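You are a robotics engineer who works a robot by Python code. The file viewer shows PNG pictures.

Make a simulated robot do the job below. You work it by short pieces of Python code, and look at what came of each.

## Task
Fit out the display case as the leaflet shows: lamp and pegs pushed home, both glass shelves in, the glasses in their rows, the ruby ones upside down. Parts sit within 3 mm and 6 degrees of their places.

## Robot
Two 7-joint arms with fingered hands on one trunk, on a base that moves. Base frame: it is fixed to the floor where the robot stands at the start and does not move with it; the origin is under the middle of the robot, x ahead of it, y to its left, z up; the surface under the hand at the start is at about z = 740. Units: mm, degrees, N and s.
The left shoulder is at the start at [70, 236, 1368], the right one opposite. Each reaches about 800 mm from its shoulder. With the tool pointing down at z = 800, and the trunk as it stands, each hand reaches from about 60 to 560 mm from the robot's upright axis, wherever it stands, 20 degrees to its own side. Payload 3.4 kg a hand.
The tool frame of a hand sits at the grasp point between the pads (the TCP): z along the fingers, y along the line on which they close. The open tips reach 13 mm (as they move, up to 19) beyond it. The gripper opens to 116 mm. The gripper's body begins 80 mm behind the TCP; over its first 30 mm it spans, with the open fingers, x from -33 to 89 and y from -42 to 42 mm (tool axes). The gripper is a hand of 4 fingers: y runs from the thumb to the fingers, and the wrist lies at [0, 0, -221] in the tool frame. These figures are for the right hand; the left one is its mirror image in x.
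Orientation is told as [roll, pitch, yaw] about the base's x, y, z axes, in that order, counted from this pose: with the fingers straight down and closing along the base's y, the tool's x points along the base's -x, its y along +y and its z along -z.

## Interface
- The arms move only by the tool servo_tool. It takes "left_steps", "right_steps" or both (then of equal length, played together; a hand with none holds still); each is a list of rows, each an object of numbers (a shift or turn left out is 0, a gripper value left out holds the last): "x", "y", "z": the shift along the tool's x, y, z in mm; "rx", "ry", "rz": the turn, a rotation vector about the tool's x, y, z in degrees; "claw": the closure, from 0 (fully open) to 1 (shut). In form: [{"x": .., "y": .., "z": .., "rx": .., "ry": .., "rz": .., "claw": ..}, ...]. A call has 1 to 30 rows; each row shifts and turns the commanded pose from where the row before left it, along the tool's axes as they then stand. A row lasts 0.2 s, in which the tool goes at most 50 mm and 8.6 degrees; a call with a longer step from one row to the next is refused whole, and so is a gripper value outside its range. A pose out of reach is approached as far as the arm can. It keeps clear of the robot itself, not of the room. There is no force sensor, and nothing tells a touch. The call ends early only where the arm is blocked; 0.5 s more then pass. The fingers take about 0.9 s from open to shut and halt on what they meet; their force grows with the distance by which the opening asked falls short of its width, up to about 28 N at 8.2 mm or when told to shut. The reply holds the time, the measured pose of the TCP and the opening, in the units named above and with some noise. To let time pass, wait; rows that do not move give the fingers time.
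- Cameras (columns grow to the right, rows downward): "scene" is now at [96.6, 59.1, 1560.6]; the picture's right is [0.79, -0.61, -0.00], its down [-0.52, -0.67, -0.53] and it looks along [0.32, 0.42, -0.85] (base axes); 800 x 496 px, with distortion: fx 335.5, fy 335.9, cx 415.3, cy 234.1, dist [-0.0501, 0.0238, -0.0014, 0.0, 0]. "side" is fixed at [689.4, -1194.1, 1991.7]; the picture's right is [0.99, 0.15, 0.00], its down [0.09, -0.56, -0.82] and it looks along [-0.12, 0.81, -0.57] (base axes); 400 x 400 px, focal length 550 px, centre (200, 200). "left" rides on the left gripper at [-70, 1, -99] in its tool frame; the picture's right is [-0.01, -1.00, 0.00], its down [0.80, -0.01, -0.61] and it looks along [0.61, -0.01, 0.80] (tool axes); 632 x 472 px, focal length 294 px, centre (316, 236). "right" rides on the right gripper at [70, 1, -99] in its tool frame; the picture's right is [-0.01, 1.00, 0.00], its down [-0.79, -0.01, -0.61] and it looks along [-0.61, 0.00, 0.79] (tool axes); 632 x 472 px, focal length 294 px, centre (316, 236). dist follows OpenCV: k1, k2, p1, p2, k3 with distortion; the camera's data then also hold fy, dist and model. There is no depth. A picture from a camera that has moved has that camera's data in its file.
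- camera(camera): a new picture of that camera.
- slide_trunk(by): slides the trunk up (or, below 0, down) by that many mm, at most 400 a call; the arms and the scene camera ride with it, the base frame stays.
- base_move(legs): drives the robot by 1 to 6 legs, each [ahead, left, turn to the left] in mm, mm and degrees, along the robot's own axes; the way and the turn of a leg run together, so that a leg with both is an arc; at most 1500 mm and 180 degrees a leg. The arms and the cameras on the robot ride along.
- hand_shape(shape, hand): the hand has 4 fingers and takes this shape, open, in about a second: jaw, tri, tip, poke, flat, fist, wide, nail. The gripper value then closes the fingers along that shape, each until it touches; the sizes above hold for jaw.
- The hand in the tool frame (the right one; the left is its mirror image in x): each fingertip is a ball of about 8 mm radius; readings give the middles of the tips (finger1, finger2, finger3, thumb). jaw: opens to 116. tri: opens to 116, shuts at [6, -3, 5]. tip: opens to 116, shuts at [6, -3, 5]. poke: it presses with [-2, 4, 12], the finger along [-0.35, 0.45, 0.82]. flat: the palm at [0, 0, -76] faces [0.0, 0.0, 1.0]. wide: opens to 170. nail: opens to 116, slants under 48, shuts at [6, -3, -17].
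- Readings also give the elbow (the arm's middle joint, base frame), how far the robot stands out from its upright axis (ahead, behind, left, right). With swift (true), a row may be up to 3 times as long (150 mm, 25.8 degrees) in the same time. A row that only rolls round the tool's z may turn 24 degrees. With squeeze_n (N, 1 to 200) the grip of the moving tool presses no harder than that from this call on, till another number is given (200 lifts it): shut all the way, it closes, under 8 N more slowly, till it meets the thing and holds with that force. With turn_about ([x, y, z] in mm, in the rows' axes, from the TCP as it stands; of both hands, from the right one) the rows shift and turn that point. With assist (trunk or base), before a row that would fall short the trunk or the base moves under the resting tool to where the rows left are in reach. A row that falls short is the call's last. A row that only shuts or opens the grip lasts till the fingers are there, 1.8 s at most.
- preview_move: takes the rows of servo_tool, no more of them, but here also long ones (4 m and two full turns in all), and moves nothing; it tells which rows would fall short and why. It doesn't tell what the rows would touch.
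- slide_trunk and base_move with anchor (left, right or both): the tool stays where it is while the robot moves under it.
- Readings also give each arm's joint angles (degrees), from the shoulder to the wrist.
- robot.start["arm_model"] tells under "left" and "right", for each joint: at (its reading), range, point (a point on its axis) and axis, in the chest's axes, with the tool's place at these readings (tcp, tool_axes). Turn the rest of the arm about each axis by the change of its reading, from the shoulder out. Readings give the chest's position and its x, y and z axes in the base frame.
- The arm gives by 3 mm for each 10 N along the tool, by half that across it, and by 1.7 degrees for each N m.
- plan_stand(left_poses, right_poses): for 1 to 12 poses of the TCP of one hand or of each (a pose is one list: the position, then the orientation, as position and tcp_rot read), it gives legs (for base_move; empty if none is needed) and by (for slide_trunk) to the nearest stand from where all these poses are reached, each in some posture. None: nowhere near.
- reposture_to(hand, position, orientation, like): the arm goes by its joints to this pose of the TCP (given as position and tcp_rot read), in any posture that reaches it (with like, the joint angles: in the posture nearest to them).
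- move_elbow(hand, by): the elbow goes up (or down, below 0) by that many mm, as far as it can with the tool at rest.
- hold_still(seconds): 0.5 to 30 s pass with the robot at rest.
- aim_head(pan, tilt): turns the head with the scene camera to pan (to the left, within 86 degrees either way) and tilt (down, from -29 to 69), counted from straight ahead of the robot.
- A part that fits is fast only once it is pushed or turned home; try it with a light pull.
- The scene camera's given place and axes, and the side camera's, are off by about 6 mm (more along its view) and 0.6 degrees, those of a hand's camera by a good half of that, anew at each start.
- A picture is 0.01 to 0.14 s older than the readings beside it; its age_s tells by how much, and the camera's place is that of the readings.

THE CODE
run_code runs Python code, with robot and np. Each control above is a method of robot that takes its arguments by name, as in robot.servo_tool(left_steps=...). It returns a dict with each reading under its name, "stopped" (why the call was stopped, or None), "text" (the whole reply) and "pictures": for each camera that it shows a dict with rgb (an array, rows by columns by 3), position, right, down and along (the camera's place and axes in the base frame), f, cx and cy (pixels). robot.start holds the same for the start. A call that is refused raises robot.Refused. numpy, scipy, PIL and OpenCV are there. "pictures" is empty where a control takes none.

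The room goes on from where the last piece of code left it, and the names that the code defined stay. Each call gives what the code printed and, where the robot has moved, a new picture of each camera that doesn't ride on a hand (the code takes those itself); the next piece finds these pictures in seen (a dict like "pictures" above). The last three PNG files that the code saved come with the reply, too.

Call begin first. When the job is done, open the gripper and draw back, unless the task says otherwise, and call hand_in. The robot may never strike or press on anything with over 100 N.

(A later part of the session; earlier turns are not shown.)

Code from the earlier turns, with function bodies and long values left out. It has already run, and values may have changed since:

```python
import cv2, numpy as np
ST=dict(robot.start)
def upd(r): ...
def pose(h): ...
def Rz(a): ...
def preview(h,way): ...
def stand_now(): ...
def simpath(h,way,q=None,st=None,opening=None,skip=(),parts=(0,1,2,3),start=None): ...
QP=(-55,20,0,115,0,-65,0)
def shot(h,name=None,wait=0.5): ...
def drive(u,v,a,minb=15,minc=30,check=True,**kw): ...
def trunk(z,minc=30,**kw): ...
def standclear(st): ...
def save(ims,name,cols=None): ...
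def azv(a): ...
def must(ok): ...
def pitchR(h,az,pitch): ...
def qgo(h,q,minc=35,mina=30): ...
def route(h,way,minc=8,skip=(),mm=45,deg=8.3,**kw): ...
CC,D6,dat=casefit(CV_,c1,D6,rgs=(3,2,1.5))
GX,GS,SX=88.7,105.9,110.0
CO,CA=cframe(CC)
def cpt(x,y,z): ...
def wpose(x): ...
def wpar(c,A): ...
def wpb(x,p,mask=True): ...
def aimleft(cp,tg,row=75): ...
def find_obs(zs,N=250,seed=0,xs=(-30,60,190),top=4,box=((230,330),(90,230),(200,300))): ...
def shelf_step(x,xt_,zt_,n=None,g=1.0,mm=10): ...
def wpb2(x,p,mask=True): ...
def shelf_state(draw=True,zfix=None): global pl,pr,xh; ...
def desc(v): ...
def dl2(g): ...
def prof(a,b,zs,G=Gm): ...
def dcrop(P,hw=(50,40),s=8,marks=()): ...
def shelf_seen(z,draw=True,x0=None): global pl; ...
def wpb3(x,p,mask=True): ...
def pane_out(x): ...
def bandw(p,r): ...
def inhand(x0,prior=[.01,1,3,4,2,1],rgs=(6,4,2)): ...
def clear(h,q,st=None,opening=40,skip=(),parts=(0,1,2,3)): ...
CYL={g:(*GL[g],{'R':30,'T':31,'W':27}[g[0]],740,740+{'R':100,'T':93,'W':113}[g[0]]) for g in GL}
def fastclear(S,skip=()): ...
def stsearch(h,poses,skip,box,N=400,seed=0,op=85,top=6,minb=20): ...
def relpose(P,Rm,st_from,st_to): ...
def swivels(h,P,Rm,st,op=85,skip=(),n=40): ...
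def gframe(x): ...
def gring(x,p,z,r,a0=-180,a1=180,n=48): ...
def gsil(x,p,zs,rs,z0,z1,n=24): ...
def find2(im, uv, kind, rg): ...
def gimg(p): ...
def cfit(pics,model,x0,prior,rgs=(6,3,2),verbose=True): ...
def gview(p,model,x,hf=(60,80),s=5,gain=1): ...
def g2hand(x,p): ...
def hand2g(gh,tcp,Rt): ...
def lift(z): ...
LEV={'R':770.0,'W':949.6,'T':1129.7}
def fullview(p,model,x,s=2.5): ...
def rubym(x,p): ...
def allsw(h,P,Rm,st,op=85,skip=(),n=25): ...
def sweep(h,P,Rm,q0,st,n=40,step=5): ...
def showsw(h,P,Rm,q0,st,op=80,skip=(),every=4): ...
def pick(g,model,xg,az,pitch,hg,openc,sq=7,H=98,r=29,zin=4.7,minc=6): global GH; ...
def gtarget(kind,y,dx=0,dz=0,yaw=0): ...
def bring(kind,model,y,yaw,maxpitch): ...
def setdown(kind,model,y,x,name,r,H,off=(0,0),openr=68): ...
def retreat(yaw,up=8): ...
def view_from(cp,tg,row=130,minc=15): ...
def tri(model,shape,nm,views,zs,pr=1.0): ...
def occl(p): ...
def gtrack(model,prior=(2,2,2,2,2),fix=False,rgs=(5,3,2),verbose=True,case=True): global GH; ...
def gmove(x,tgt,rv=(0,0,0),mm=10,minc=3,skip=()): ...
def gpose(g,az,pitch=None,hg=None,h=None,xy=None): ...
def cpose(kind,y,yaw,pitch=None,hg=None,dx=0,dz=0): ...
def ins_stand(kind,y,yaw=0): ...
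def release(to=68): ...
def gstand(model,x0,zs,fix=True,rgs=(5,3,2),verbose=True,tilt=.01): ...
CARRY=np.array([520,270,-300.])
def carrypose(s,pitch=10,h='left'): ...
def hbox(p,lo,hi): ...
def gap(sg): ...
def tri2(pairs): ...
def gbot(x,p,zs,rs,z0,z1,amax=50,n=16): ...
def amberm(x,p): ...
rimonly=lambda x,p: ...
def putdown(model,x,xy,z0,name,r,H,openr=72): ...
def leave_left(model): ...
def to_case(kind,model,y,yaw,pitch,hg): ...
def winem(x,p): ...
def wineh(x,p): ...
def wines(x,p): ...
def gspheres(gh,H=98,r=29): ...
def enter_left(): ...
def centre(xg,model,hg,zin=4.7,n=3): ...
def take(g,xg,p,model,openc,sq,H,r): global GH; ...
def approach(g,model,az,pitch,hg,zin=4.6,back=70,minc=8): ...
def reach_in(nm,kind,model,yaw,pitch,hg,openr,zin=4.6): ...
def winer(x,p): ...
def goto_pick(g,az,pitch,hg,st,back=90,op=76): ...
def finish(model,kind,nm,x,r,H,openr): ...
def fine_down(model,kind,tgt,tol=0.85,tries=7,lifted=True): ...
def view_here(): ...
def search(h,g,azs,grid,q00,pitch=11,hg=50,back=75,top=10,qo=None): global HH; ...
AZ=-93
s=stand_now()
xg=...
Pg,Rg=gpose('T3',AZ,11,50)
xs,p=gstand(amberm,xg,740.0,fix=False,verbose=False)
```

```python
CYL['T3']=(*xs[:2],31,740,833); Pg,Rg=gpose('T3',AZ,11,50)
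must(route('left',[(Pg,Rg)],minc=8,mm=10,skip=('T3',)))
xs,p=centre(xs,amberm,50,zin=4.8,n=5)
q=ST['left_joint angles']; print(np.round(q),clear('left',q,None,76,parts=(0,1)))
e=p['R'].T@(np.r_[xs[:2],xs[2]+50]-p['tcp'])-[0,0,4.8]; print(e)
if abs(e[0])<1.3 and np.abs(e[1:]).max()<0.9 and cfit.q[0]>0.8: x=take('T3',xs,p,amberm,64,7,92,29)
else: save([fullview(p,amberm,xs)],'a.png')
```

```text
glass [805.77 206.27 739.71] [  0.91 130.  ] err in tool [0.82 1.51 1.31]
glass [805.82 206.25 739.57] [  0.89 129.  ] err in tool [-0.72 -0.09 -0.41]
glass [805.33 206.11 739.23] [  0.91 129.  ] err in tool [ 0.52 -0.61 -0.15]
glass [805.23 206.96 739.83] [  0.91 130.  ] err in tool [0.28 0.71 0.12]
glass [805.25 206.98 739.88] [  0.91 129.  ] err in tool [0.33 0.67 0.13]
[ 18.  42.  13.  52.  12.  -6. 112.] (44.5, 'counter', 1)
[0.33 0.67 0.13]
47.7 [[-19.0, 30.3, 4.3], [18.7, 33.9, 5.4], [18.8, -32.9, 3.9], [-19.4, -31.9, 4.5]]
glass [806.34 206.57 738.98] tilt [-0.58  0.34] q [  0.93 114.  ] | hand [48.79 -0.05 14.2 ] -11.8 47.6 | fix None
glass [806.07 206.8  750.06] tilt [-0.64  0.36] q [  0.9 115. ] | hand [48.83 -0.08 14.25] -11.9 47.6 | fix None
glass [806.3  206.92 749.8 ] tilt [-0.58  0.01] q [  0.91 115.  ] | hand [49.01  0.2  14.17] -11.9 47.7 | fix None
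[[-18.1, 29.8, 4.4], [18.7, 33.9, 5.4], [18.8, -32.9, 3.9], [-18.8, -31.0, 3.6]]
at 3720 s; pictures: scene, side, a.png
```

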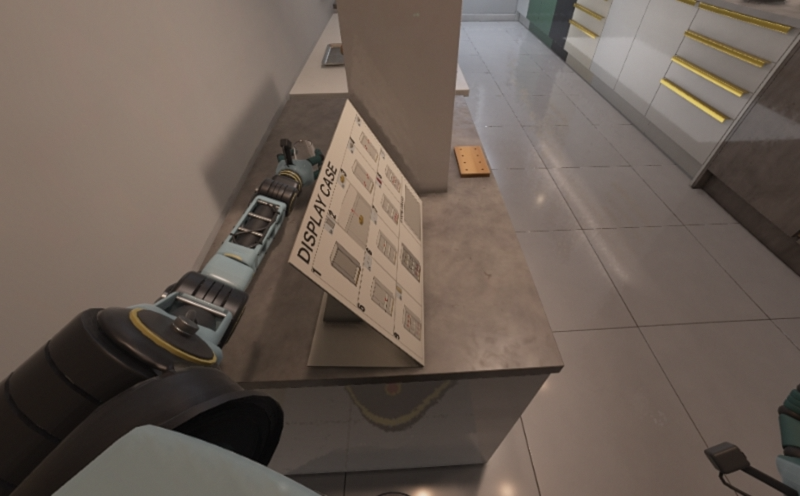

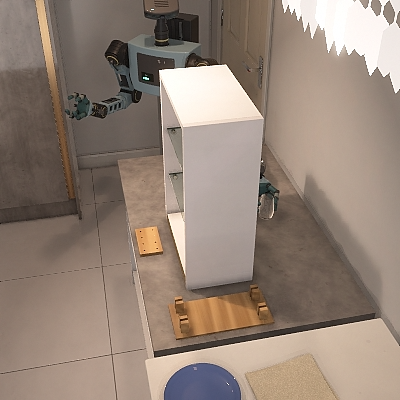

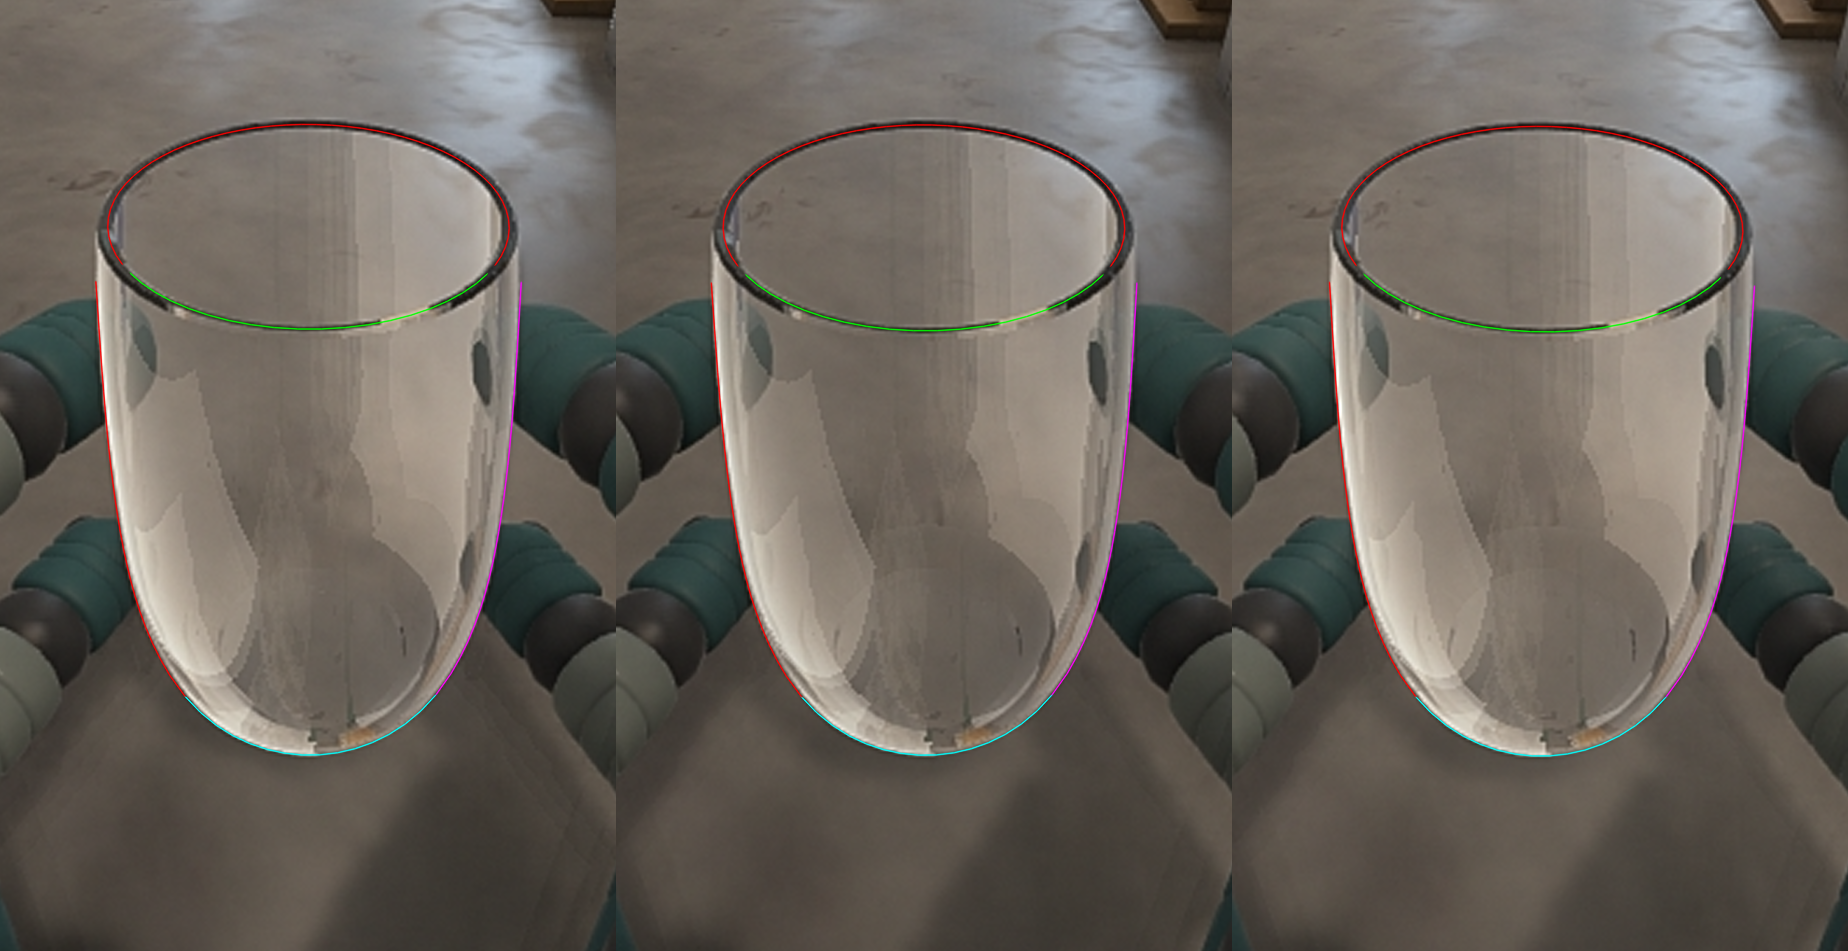

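```python
for k in range(3):
    upd(robot.hold_still(seconds=8)); x,p=gtrack(amberm,case=False); print(ST['left_fingertips'])
s0=np.array(stand_now())
cs=[min(clear(h,ST[h+'_joint angles'],tuple(np.r_[s0[:3],zz]),ST[h+'_opening'],skip=('counter',)) for h in ('left','right')) for zz in np.linspace(s0[3],1433,15)]
print(cs)
```

```text
glass [806.18 206.85 749.99] tilt [-0.55  0.13] q [  0.91 110.  ] | hand [48.81  0.07 14.21] -11.8 47.5 | fix None
[[-18.1, 29.8, 4.4], [18.7, 33.9, 5.4], [18.8, -32.9, 3.9], [-18.3, -30.8, 4.6]]
glass [806.35 206.92 749.84] tilt [-0.58 -0.02] q [  0.92 114.  ] | hand [48.97  0.24 14.16] -11.9 47.4 | fix None
[[-18.1, 29.8, 4.4], [18.7, 33.9, 5.4], [18.8, -32.9, 3.9], [-17.5, -31.3, 3.8]]
glass [806.32 206.93 749.84] tilt [-0.56 -0.01] q [  0.92 115.  ] | hand [48.98  0.22 14.15] -11.8 47.4 | fix None
[[-18.1, 29.8, 4.4], [18.7, 33.9, 5.4], [18.8, -32.9, 3.9], [-17.5, -31.3, 3.8]]
[(50.1, 'leaf4', 0), (50.1, 'leaf4', 0), (52.6, 'leaf4', 0), (54.9, 'leaf4', 0), (58.8, 'leaf4', 0), (67.8, 'leaf4', 0), (73.7, 'leaf4', 2), (73.7, 'leaf4', 2), (75.2, 'case_b', 3), (75.2, 'case_b', 3), (75.2, 'case_b', 3), (75.2, 'case_b', 3), (75.2, 'case_b', 3), (75.2, 'case_b', 3), (75.2, 'case_b', 3)]
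at 3746 s; pictures: scene, side
```

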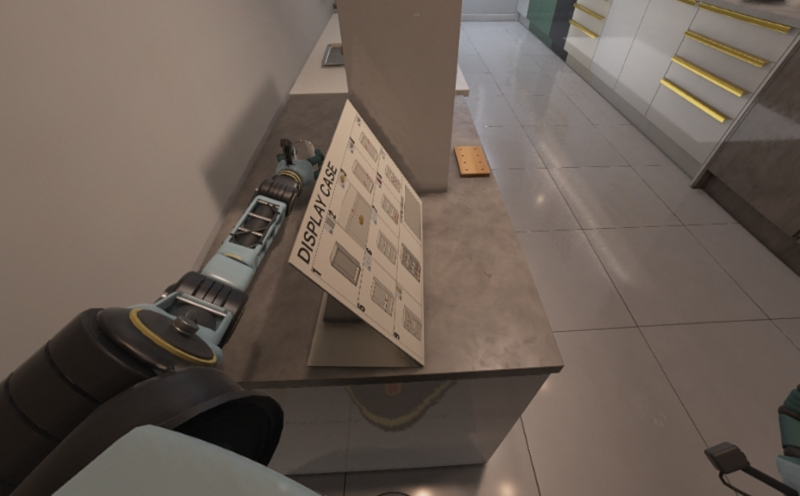

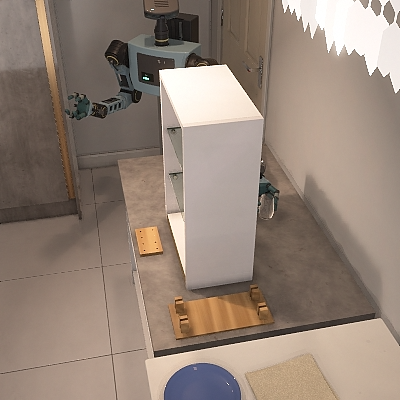

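```python
lift(1433); x,p=gtrack(amberm,case=False)
must(drive(572,1165,-128,minc=25)); must(drive(530,1290,-128,minc=25))
s=stand_now(); print(CARRY)
Pc=np.array([s[0],s[1],s[3]])+Rz(s[2])@np.array([560,290,-235.]); Rc=pitchR('left',s[2],11.5)
print(Pc,simpath('left',[(Pc,Rc)]),preview('left',[(Pc,Rc)]))
```

```text
chest 1432.8 None
glass [ 807.01  206.81 1115.7 ] tilt [-0.79  0.11] q [  0.89 115.  ] | hand [48.96  0.2  14.31] -12.1 47.4 | fix None
base [ 573.71 1162.1  -127.8 ]
base [ 533.36 1286.58 -128.2 ]
[ 520.  270. -300.]
[ 414.95  667.16 1197.6 ] (True, (88.6, 'case_l', 3), array([-11.41,  21.06,   0.48, 120.36,   1.12, -30.53, 110.16]), 23.641961353222996) every row is in reach
left fingertips at the last pose, as now bent (base frame): [[174.0, 755.0, 1215.0], [180.0, 761.0, 1178.0], [117.0, 782.0, 1178.0], [117.0, 774.0, 1215.0]]
at 3755 s; pictures: scene, side
```

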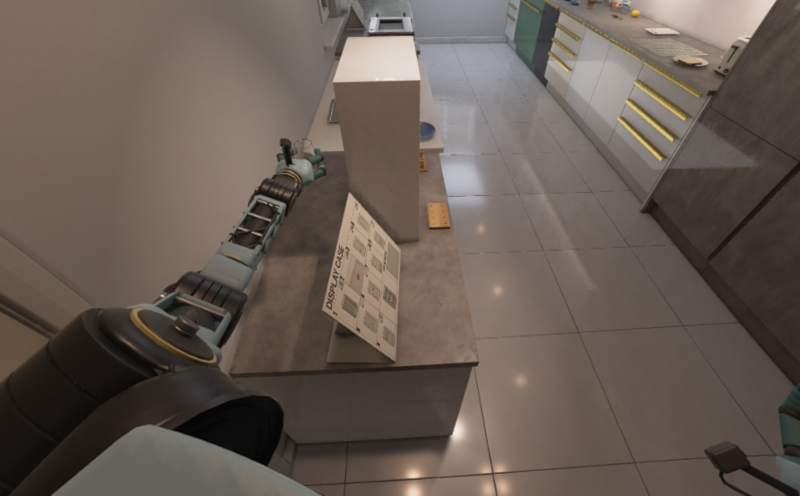

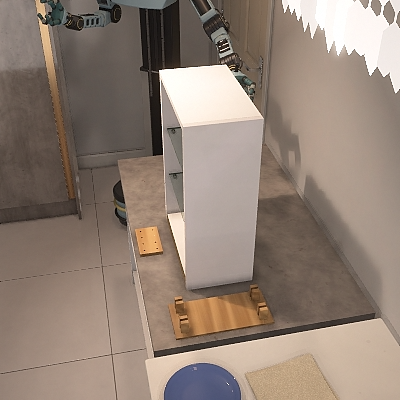

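```python
p0,Ra=pose('left'); must(route('left',[(p0+[0,60,30],Ra),(Pc,Rc)],mm=20,deg=4,minc=30)); print(np.round(ST['left_joint angles'])); x,p=gtrack(amberm,case=False)
must(drive(500,1290,-90,minc=22)); must(drive(490,1150,-90,minc=22)); must(drive(392,1135,-90,minc=22)); gap(-1); must(drive(-260,850,-69.8)); x,p=gtrack(amberm,case=False)
```

```text
[-11.  21.   1. 121.   2. -31. 109.]
glass [ 410.58  666.31 1148.73] tilt [-0.78  0.49] q [  0.87 109.  ] | hand [49.07  0.13 15.01] -12.5 46.6 | fix None
base [ 502.15 1293.68  -89.1 ]
base [ 482.73 1145.57  -90.2 ]
base [ 396.85 1135.11  -90.1 ]
base [ 386.22 1131.68  -69.5 ]
base [ 270.78 1085.85  -69.6 ]
base [ 139.94 1049.32  -69.4 ]
base [ 16.37 997.92 -69.7 ]
base [-110.16  954.72  -69.8 ]
base [-257.93  846.4   -69.5 ]
glass [ 209.23  417.32 1147.52] tilt [-1.1  -0.37] q [  0.82 109.  ] | hand [49.03  0.19 15.18] -12.6 46.6 | fix None
at 3783 s; pictures: scene, side
```

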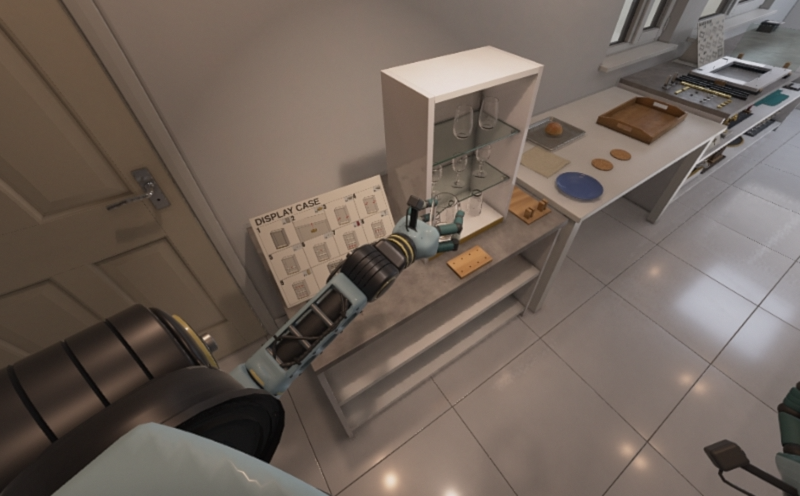

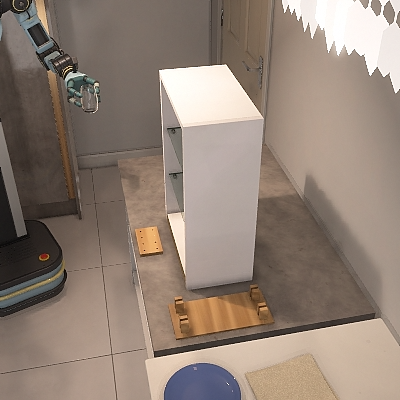

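```python
must(drive(-430,600,-69.8)); must(drive(-430,600,0))
stI=ins_stand('T',GS,6); Pp,Rp=cpose('T',GS,6,12,49.5,-180,25); P1,R1_=relpose(Pp,Rp,stI,stand_now())
must(route('left',[(P1,R1_)],mm=20,deg=4)); print(np.round(ST['left_joint angles']))
upd(robot.aim_head(pan=25,tilt=30))
must(drive(-330,stI[1],0)); must(drive(-218,stI[1],0,minc=20))
x,p=gtrack(amberm,fix=True); save([fullview(p,amberm,x)],'a.png')
```

```text
base [-430.28  599.97  -69.8 ]
base [-431.04  596.3    -0.4 ]
[ -6.  14.   1. 118.  -5. -36. 109.]
base [-315.4  -131.33    1.1 ]
base [-220.31 -119.47    0.3 ]
glass [ -83.05   92.25 1157.21] tilt [ 0.22 -0.35] q [  0.78 109.  ] | hand [49.03  0.31 14.71] -12.4 46.6 | fix (array([-1. ,  0.2,  1.9,  0.1, -0.2, -0.1]), 164, 0.26)
at 3799 s; pictures: scene, side, a.png
```

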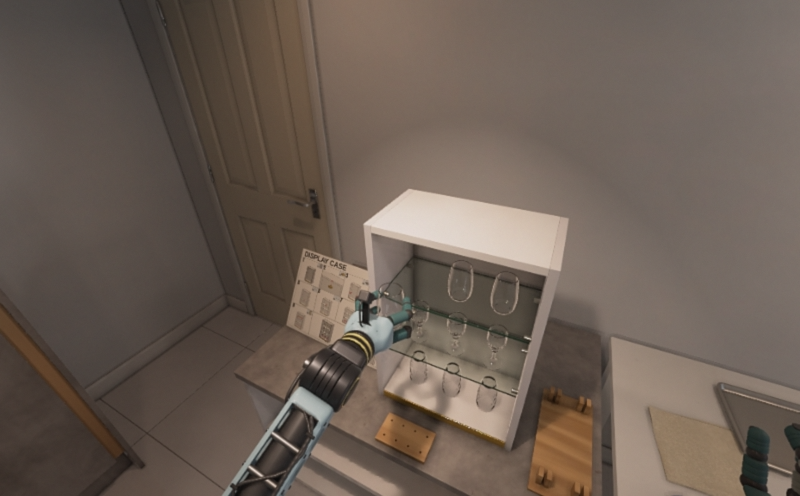

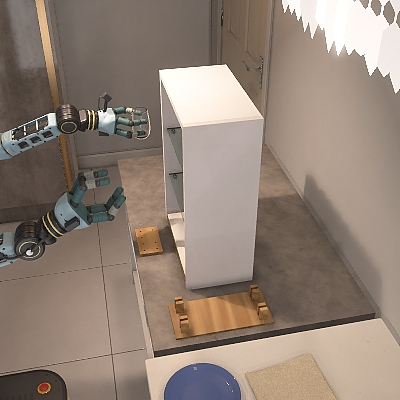

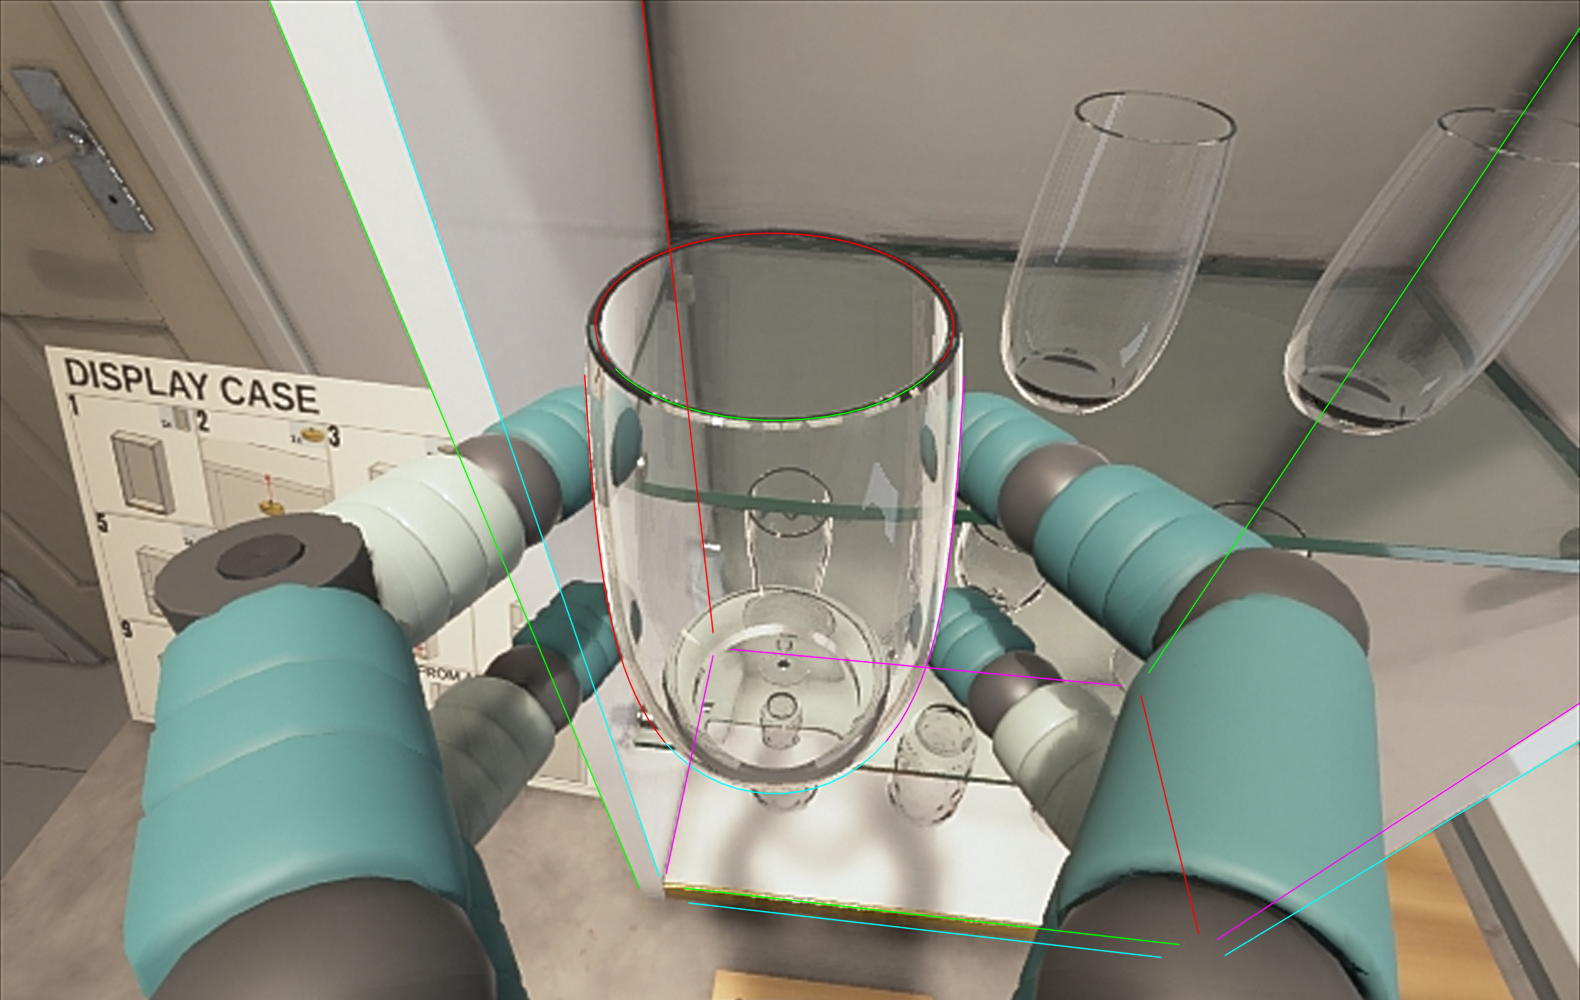

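```python
x=bring('T',amberm,GS,6,12.5); print(x,np.round(ST['left_joint angles']))
```

```text
glass [ -83.4    92.45 1156.96] tilt [ 0.33 -0.31] q [  0.75 110.  ] | hand [49.04  0.45 14.68] -12.3 46.6 | fix (array([-0.9,  0.2,  1.4,  0.1, -0.2, -0.1]), 164, 0.28)
glass [ -51.19   91.16 1145.31] tilt [-0.35  0.16] q [  0.75 106.  ] | hand [49.    0.06 14.49] -12.4 46.6 | fix (array([ 0.2, -0.1,  6.3, -0.1, -0. ,  0. ]), 159, 0.27)
NOT MOVED True (-0.4, 'shelf2', 3)
Traceback (most recent call last):
  File "code542", line 1, in <module>
    x=bring('T',amberm,GS,6,12.5); print(x,np.round(ST['left_joint angles']))
  File "code436", line 16, in gmove
    if not ok or c[0]<minc: print('NOT MOVED',ok,c); raise Abort()
                                                     ^^^^^^^^^^^^^
Abort
at 3802 s; pictures: scene, side
```

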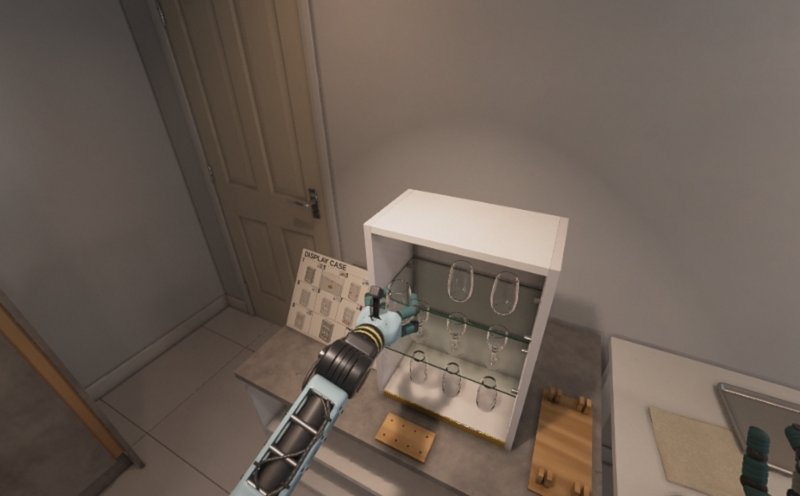

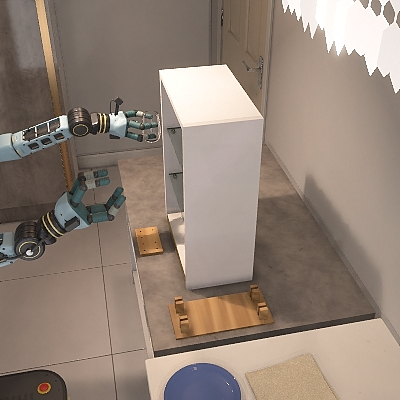

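```python
x,p=gtrack(amberm,fix=False)
xb=cfit([p],amberm,np.r_[CYL['Tb'][:2],1130,0,0],[3,3,5,.01,.01],rgs=(6,3,2)); print('Tb by arm readings',CA.T@(xb[:3]-CO))
save([fullview(p,amberm,xb)],'a.png')
```

```text
glass [ -50.7    91.39 1139.06] tilt [-0.24 -0.63] q [  0.86 102.  ] | hand [48.85  0.   15.33] -13.2 46.6 | fix None
cfit [ 530.44   96.19 1129.15   -0.     -0.  ] n [[48, 17, 3, 24, 23]] med 0.14 inl 1.0
Tb by arm readings [  86.63    1.41 1129.15]
at 3802 s; pictures: scene, side, a.png
```

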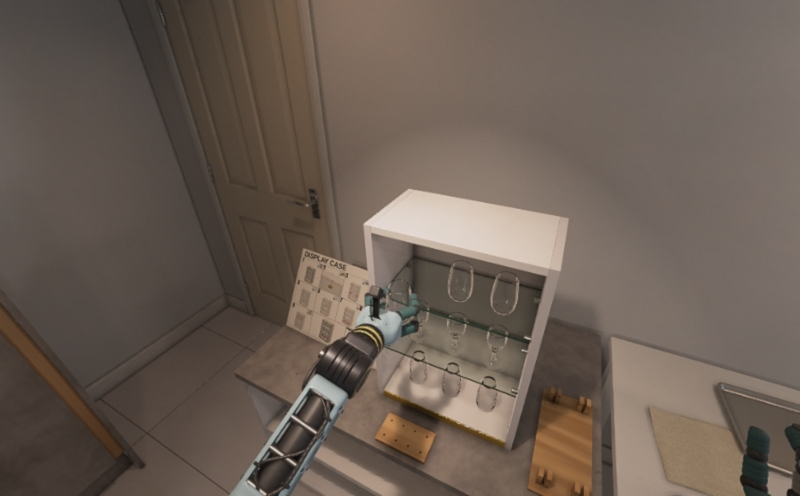

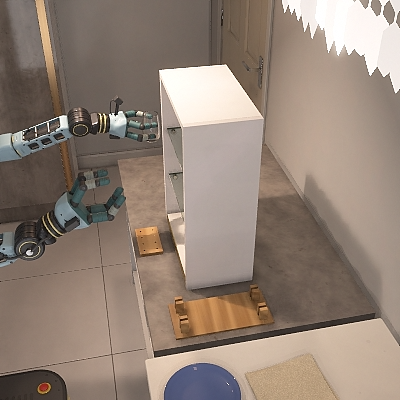

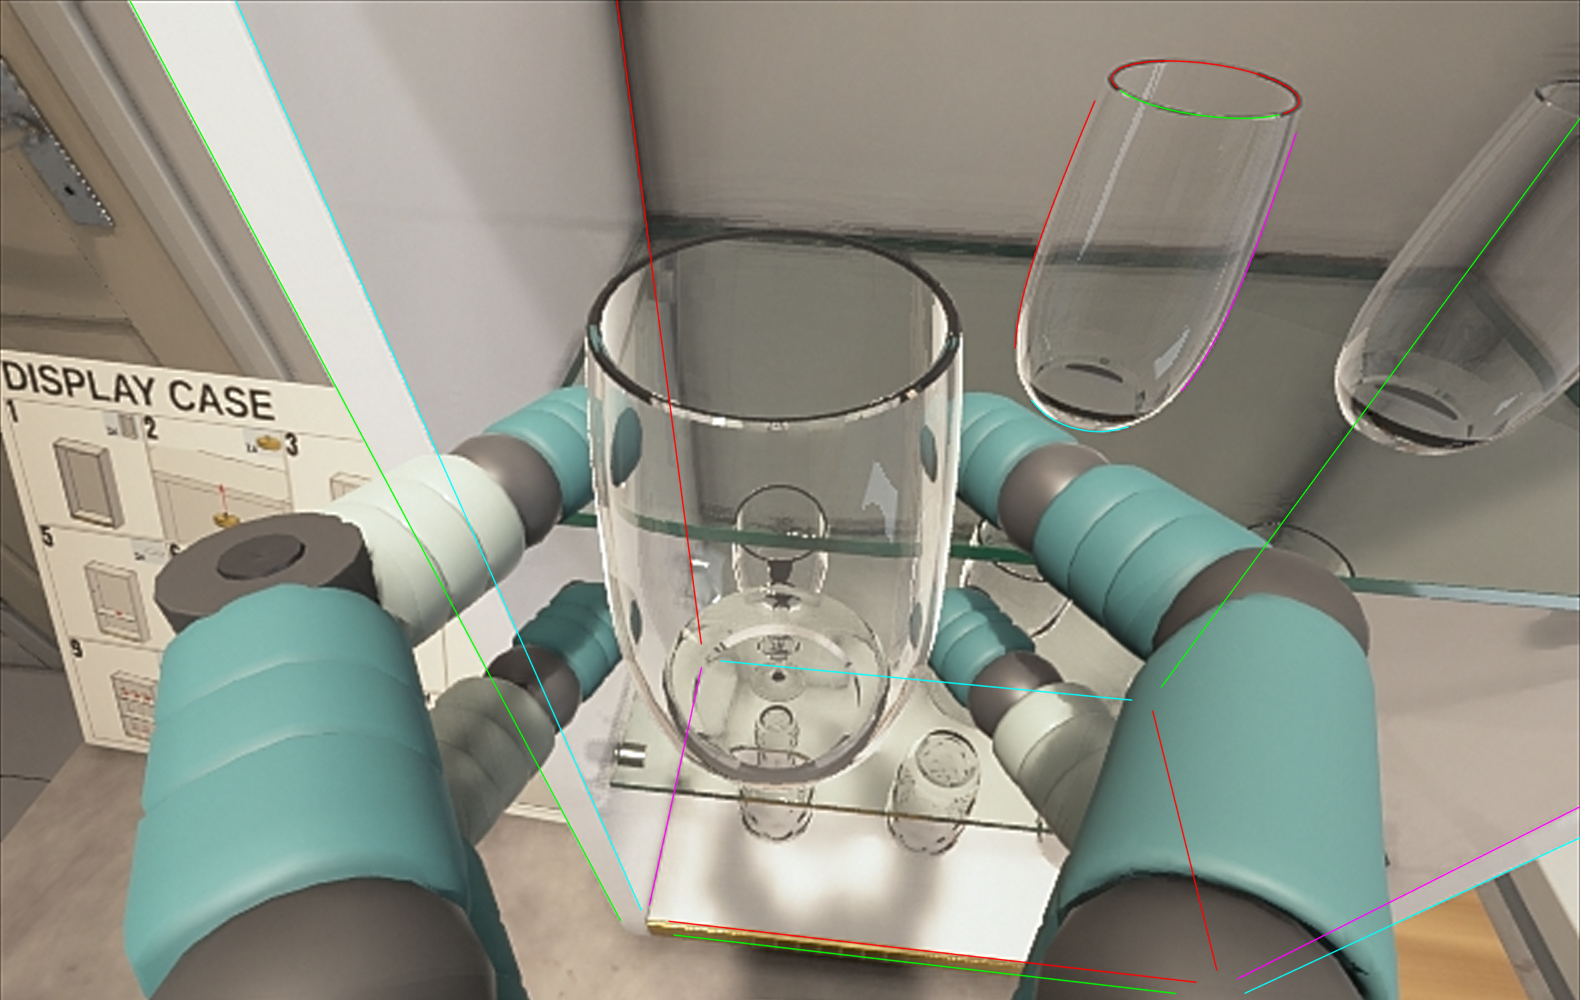

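```python
d=azv(CC[2]+6); T=cpt(GX+0.3,GS,LEV['T'])
print(gmove(x,T-d*45+[0,0,8.0],mm=14)); x,p=gtrack(amberm)
print(gmove(x,T+[0,0,5.5],mm=10,skip=('shelf2',))); x,p=gtrack(amberm); save([fullview(p,amberm,x)],'a.png'); print(np.round(ST['left_joint angles']))
```

```text
(6.3, 'shelf2', 3)
glass [  44.08  100.9  1137.76] tilt [ 0.07 -0.01] q [  0.92 117.  ] | hand [48.96  0.39 14.96] -12.6 46.6 | fix None
(6.4, 'case_t', 2)
glass [  90.42  106.39 1135.08] tilt [-0.03 -0.02] q [  0.89 116.  ] | hand [48.97  0.27 15.07] -12.6 46.3 | fix None
[ 30.  12.  -5.  69.  -2. -22. 106.]
at 3807 s; pictures: scene, side, a.png
```

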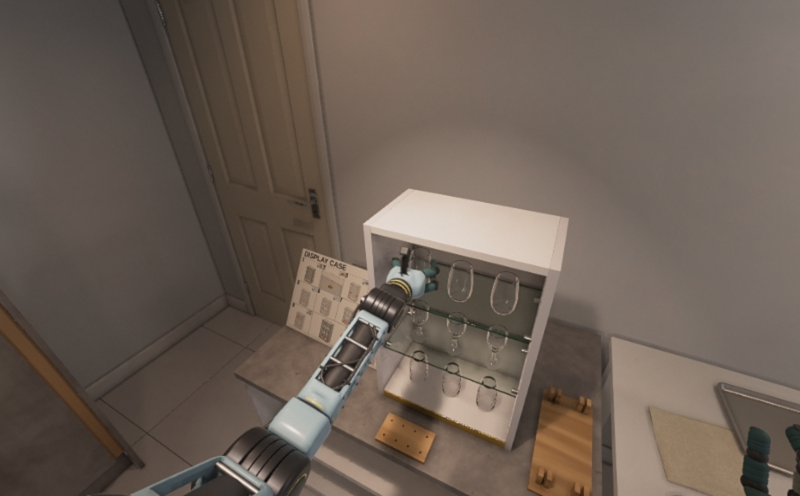

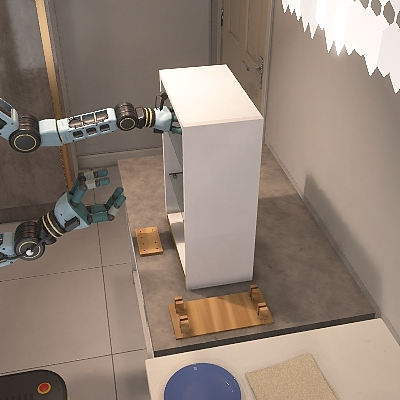

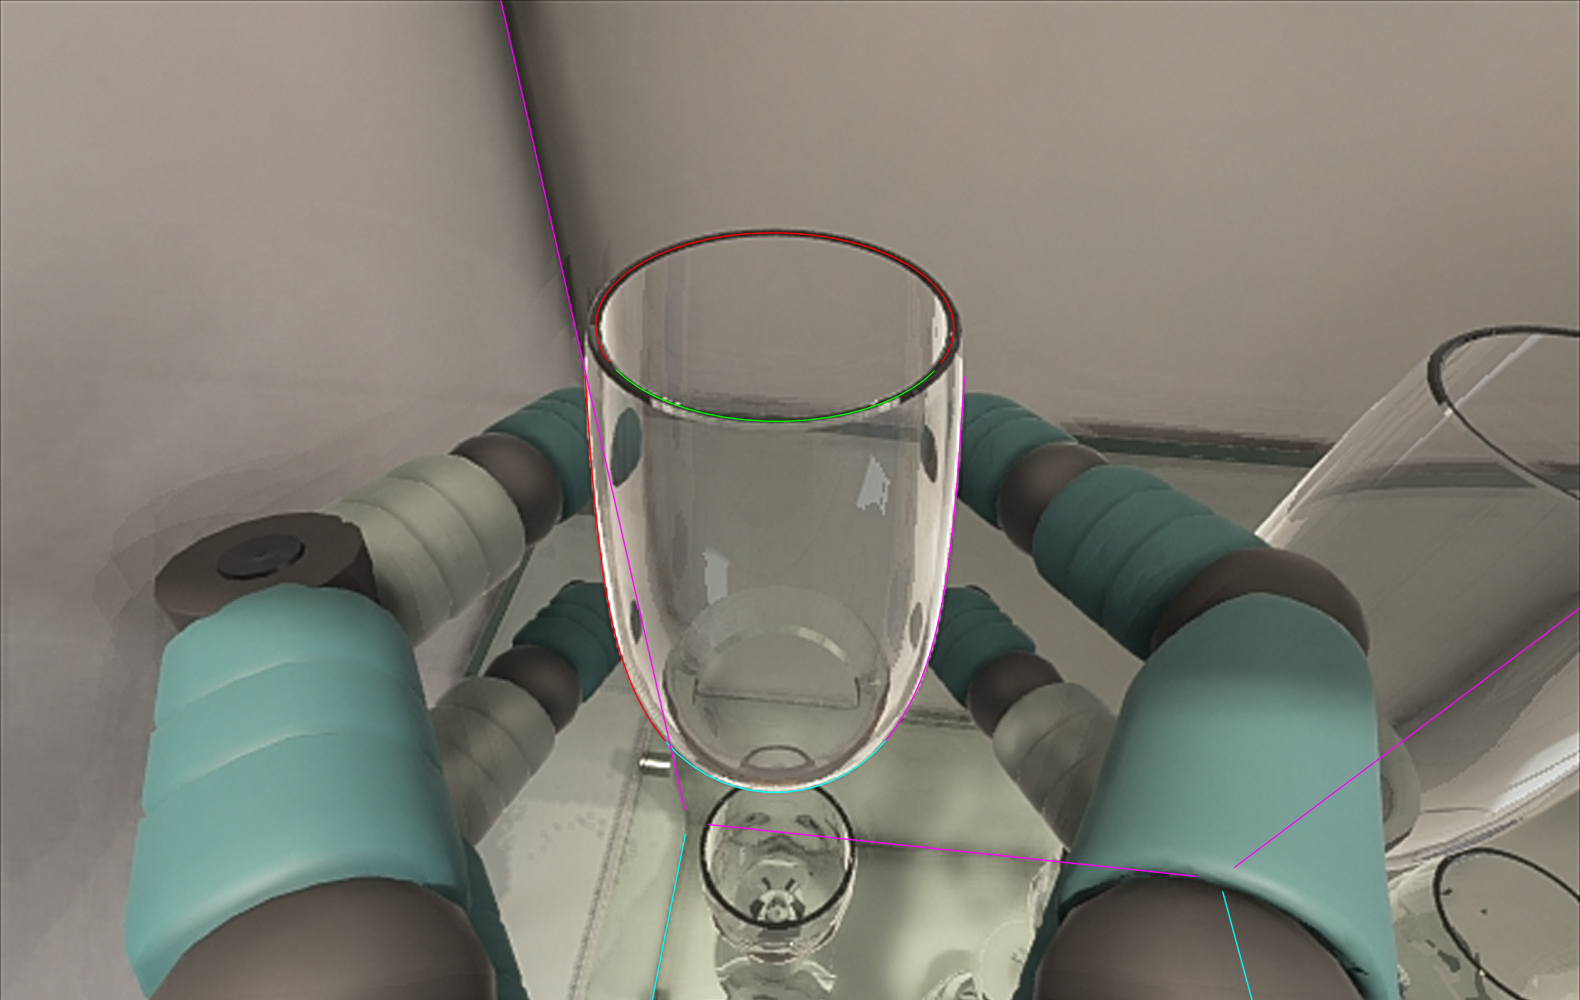

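```python
tg=(89.5,105.9)
x,p=fine_down(amberm,'T',tg)
e=(CA.T@(x[:3]-CO))[:2]-tg
if np.linalg.norm(e)<1.0: xs=finish(amberm,'T','Tc',x,29,92,68)
```

```text
above [ 0.1 -0.7] 1.3 down [-0.6 -0.4] -0.1 tilt [ 0.  -0.1] hand [48.9  0.4 15. ] 0.9
glass [  89.01  105.54 1129.34] tilt [0.21 0.15] q [  0.9 115. ] | hand [48.79  0.49 14.8 ] -12.4 46.9 | fix None
open 67.0
stands [  88.27  105.72 1129.01] q [  0.87 132.  ] | fix None cam [ 447.  190. 1267.]
at 3814 s; pictures: scene, side, a.png
```

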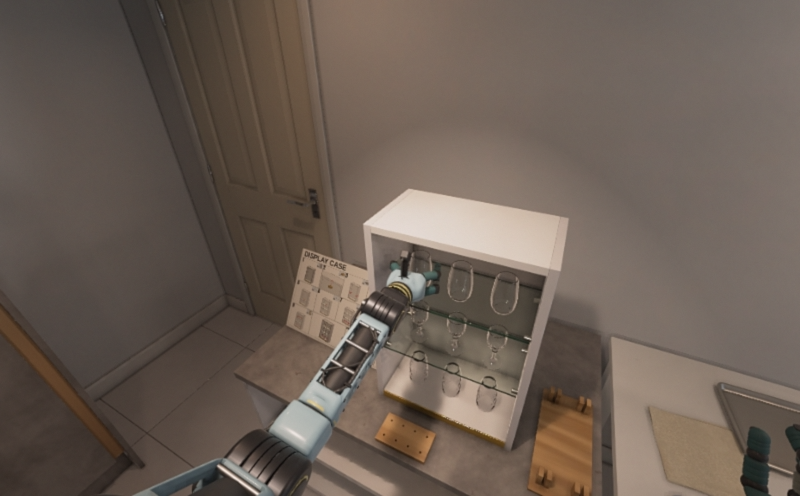

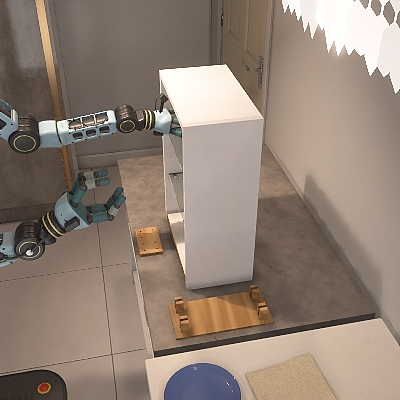

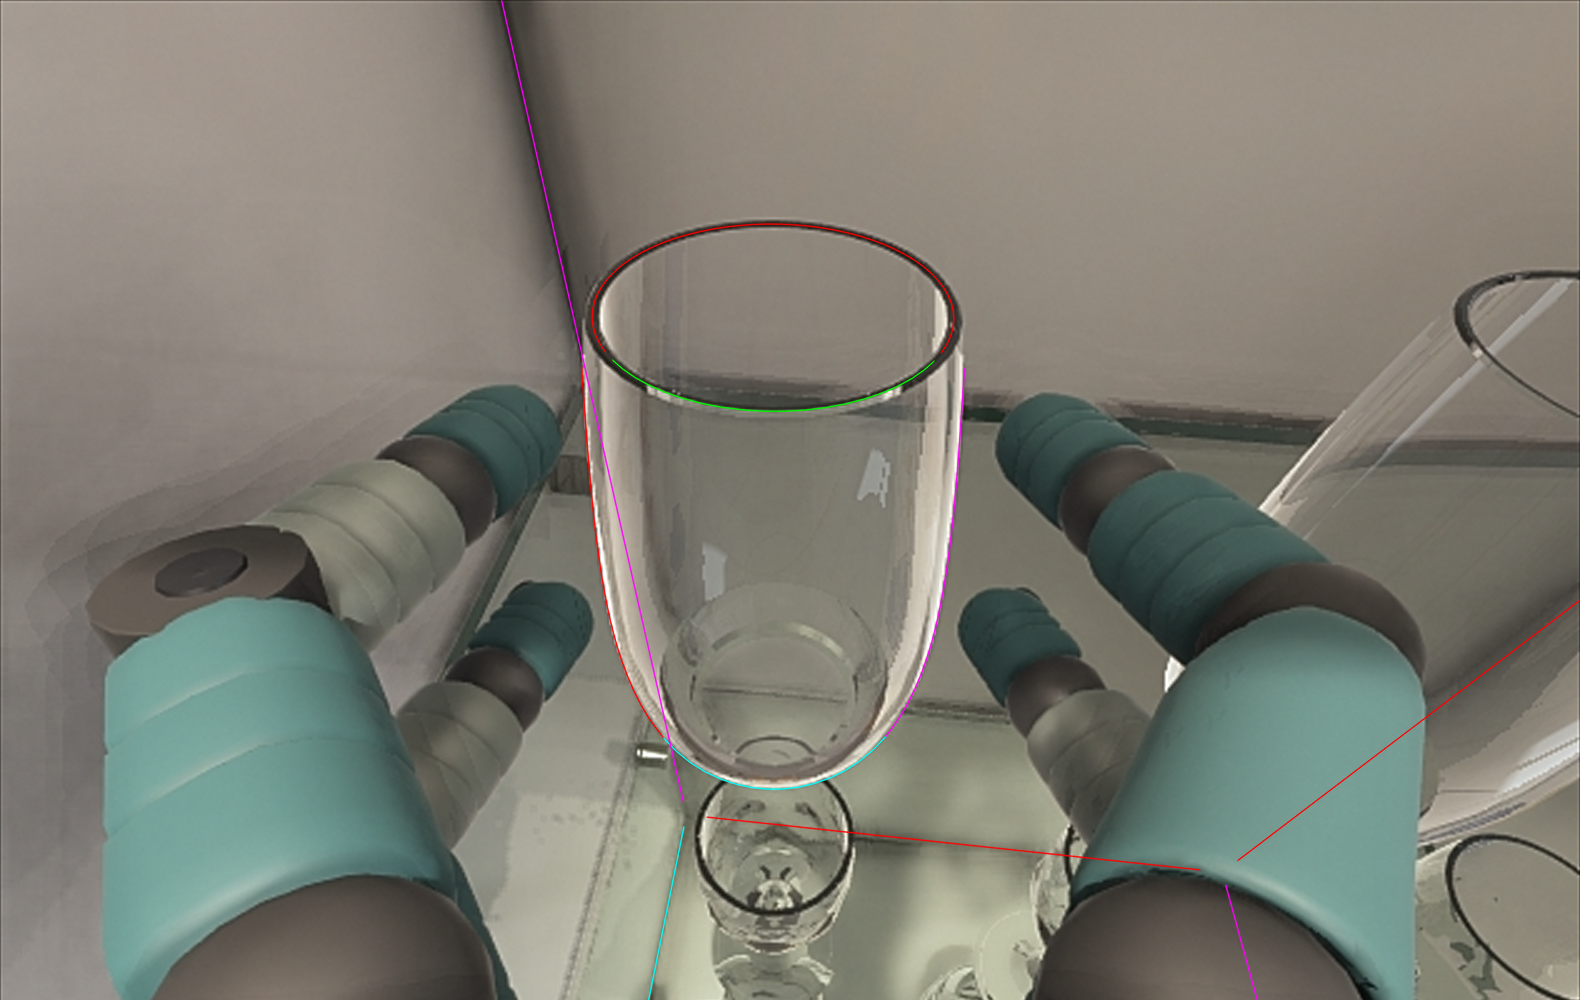

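```python
retreat(6,up=3); print(np.round(ST['left_joint angles']),pose('left')[0])
s=stand_now(); must(drive(-330,s[1],0,minc=15))
p0,Ra=pose('left'); s=stand_now()
P=np.array([s[0]+600,s[1]+290,1243.]); Rm=pitchR('left',0,-7)
print(simpath('left',[(P,Rm)])); must(route('left',[(P,Rm)],mm=25,deg=5)); print(np.round(ST['left_joint angles']))
p=shot('left'); print(p['position'])
```

```text
[  2.  14.  -0. 107.  -5. -32. 109.] [ 397.64  186.63 1186.7 ]
base [-330.79 -127.05    0.2 ]
(True, (149.8, 'case_l', 3), array([ -4.02,  12.95,   1.37, 108.76,  -6.35,  -8.13, 109.35]), 35.23787585691039)
[ -4.  13.   1. 110.  -6.  -9. 108.]
[ 164.86  163.69 1301.16]
at 3823 s; pictures: scene, side
```

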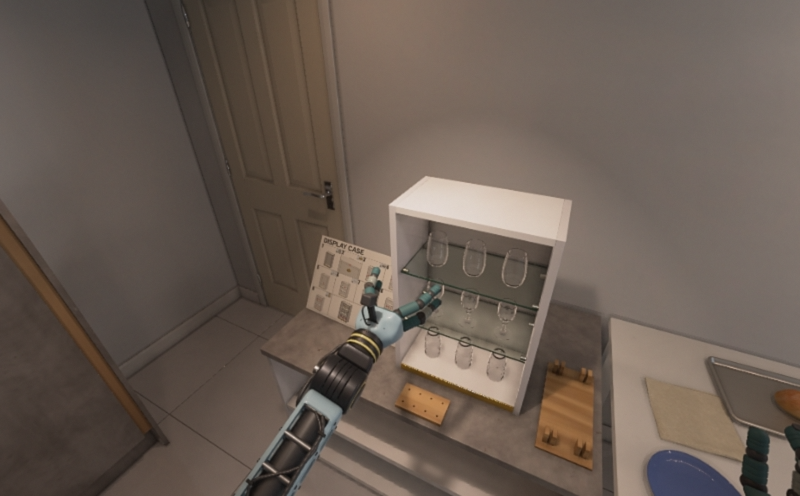

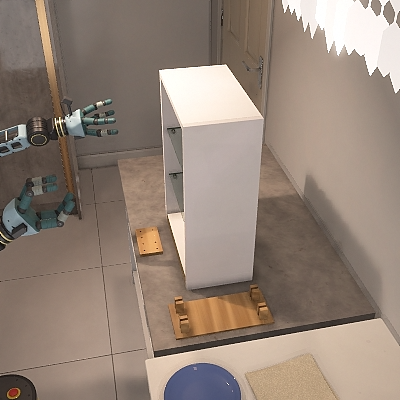

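```python
must(drive(-430,-127,0)); must(qgo('right',QP))
p=shot('left'); s=stand_now(); rel=Rz(-s[2])@(p['position']-[s[0],s[1],s[3]]); print(rel)
VF=[]
for i,yaw in enumerate((22,0,-22)):
    cp=np.array([533,94.8,0])-azv(yaw)*300; b=cp-Rz(yaw)@rel
    s=stand_now(); must(drive(min(s[0],b[0])-40,(s[1]+b[1])/2,yaw)); must(drive(b[0],b[1],yaw,minc=25))
    for z in (1431,1255,1080)[::(1 if i%2==0 else -1)]:
        must(trunk(z,minc=25)); VF.append(view_here())
save([VF[k]['rgb'] for k in (0,1,2,5,4,3,6,7,8)],'a.png',3)
```

```text
base [-432.65 -123.59    0.3 ]
  q [-46.  14.   0. 121.   1. -36.  -1.] f 0.65
  q [-56.  19.   0. 115.  -0. -64.  -0.] f 1
[ 498.15  282.9  -131.08]
base [-472.67 -295.1    22.  ]
base [ -97.3  -467.02   21.9 ]
chest 1432.5
[ 255.  -18. 1300.] [-0.06 -2.2  -1.16 -0.09  0.01  0.18] (181, 0.2596759782567728)
chest 1255.0
[ 255.  -17. 1126.] [-1.17  0.08  2.15 -0.05  0.35 -0.11] (176, 0.2375211826902849)
chest 1079.7
[255. -18. 950.] [-0.34 -0.63 -0.2  -0.09  0.04 -0.07] (206, 0.24549473652622106)
base [-309.77 -322.62   -0.3 ]
base [-265.04 -190.06   -0.3 ]
chest 1080.6
[230.  93. 949.] [-0.43  0.03  0.82 -0.04  0.02 -0.02] (250, 0.27084606003594547)
chest 1254.3
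[ 230.   93. 1124.] [ 0.16  0.03  0.43 -0.06 -0.03 -0.  ] (192, 0.18839442145810412)
chest 1430.6
[ 229.   93. 1300.] [-0.67  0.2  -1.14  0.05 -0.08  0.03] (216, 0.2586348526327966)
base [-357.99  -27.29  -21.3 ]
base [-312.67  129.24  -22.4 ]
chest 1431.5
[ 254.  204. 1300.] [-0.04  0.32 -0.08  0.04 -0.03 -0.01] (167, 0.27127246824565227)
chest 1256.4
[ 252.  203. 1127.] [-0.85  0.19  1.82  0.01  0.27  0.13] (167, 0.24629919709239434)
chest 1079.2
[254. 204. 949.] [ 0.29  1.31  0.63  0.04 -0.02 -0.07] (210, 0.24152246422482027)
at 3866 s; pictures: scene, side, a.png
```

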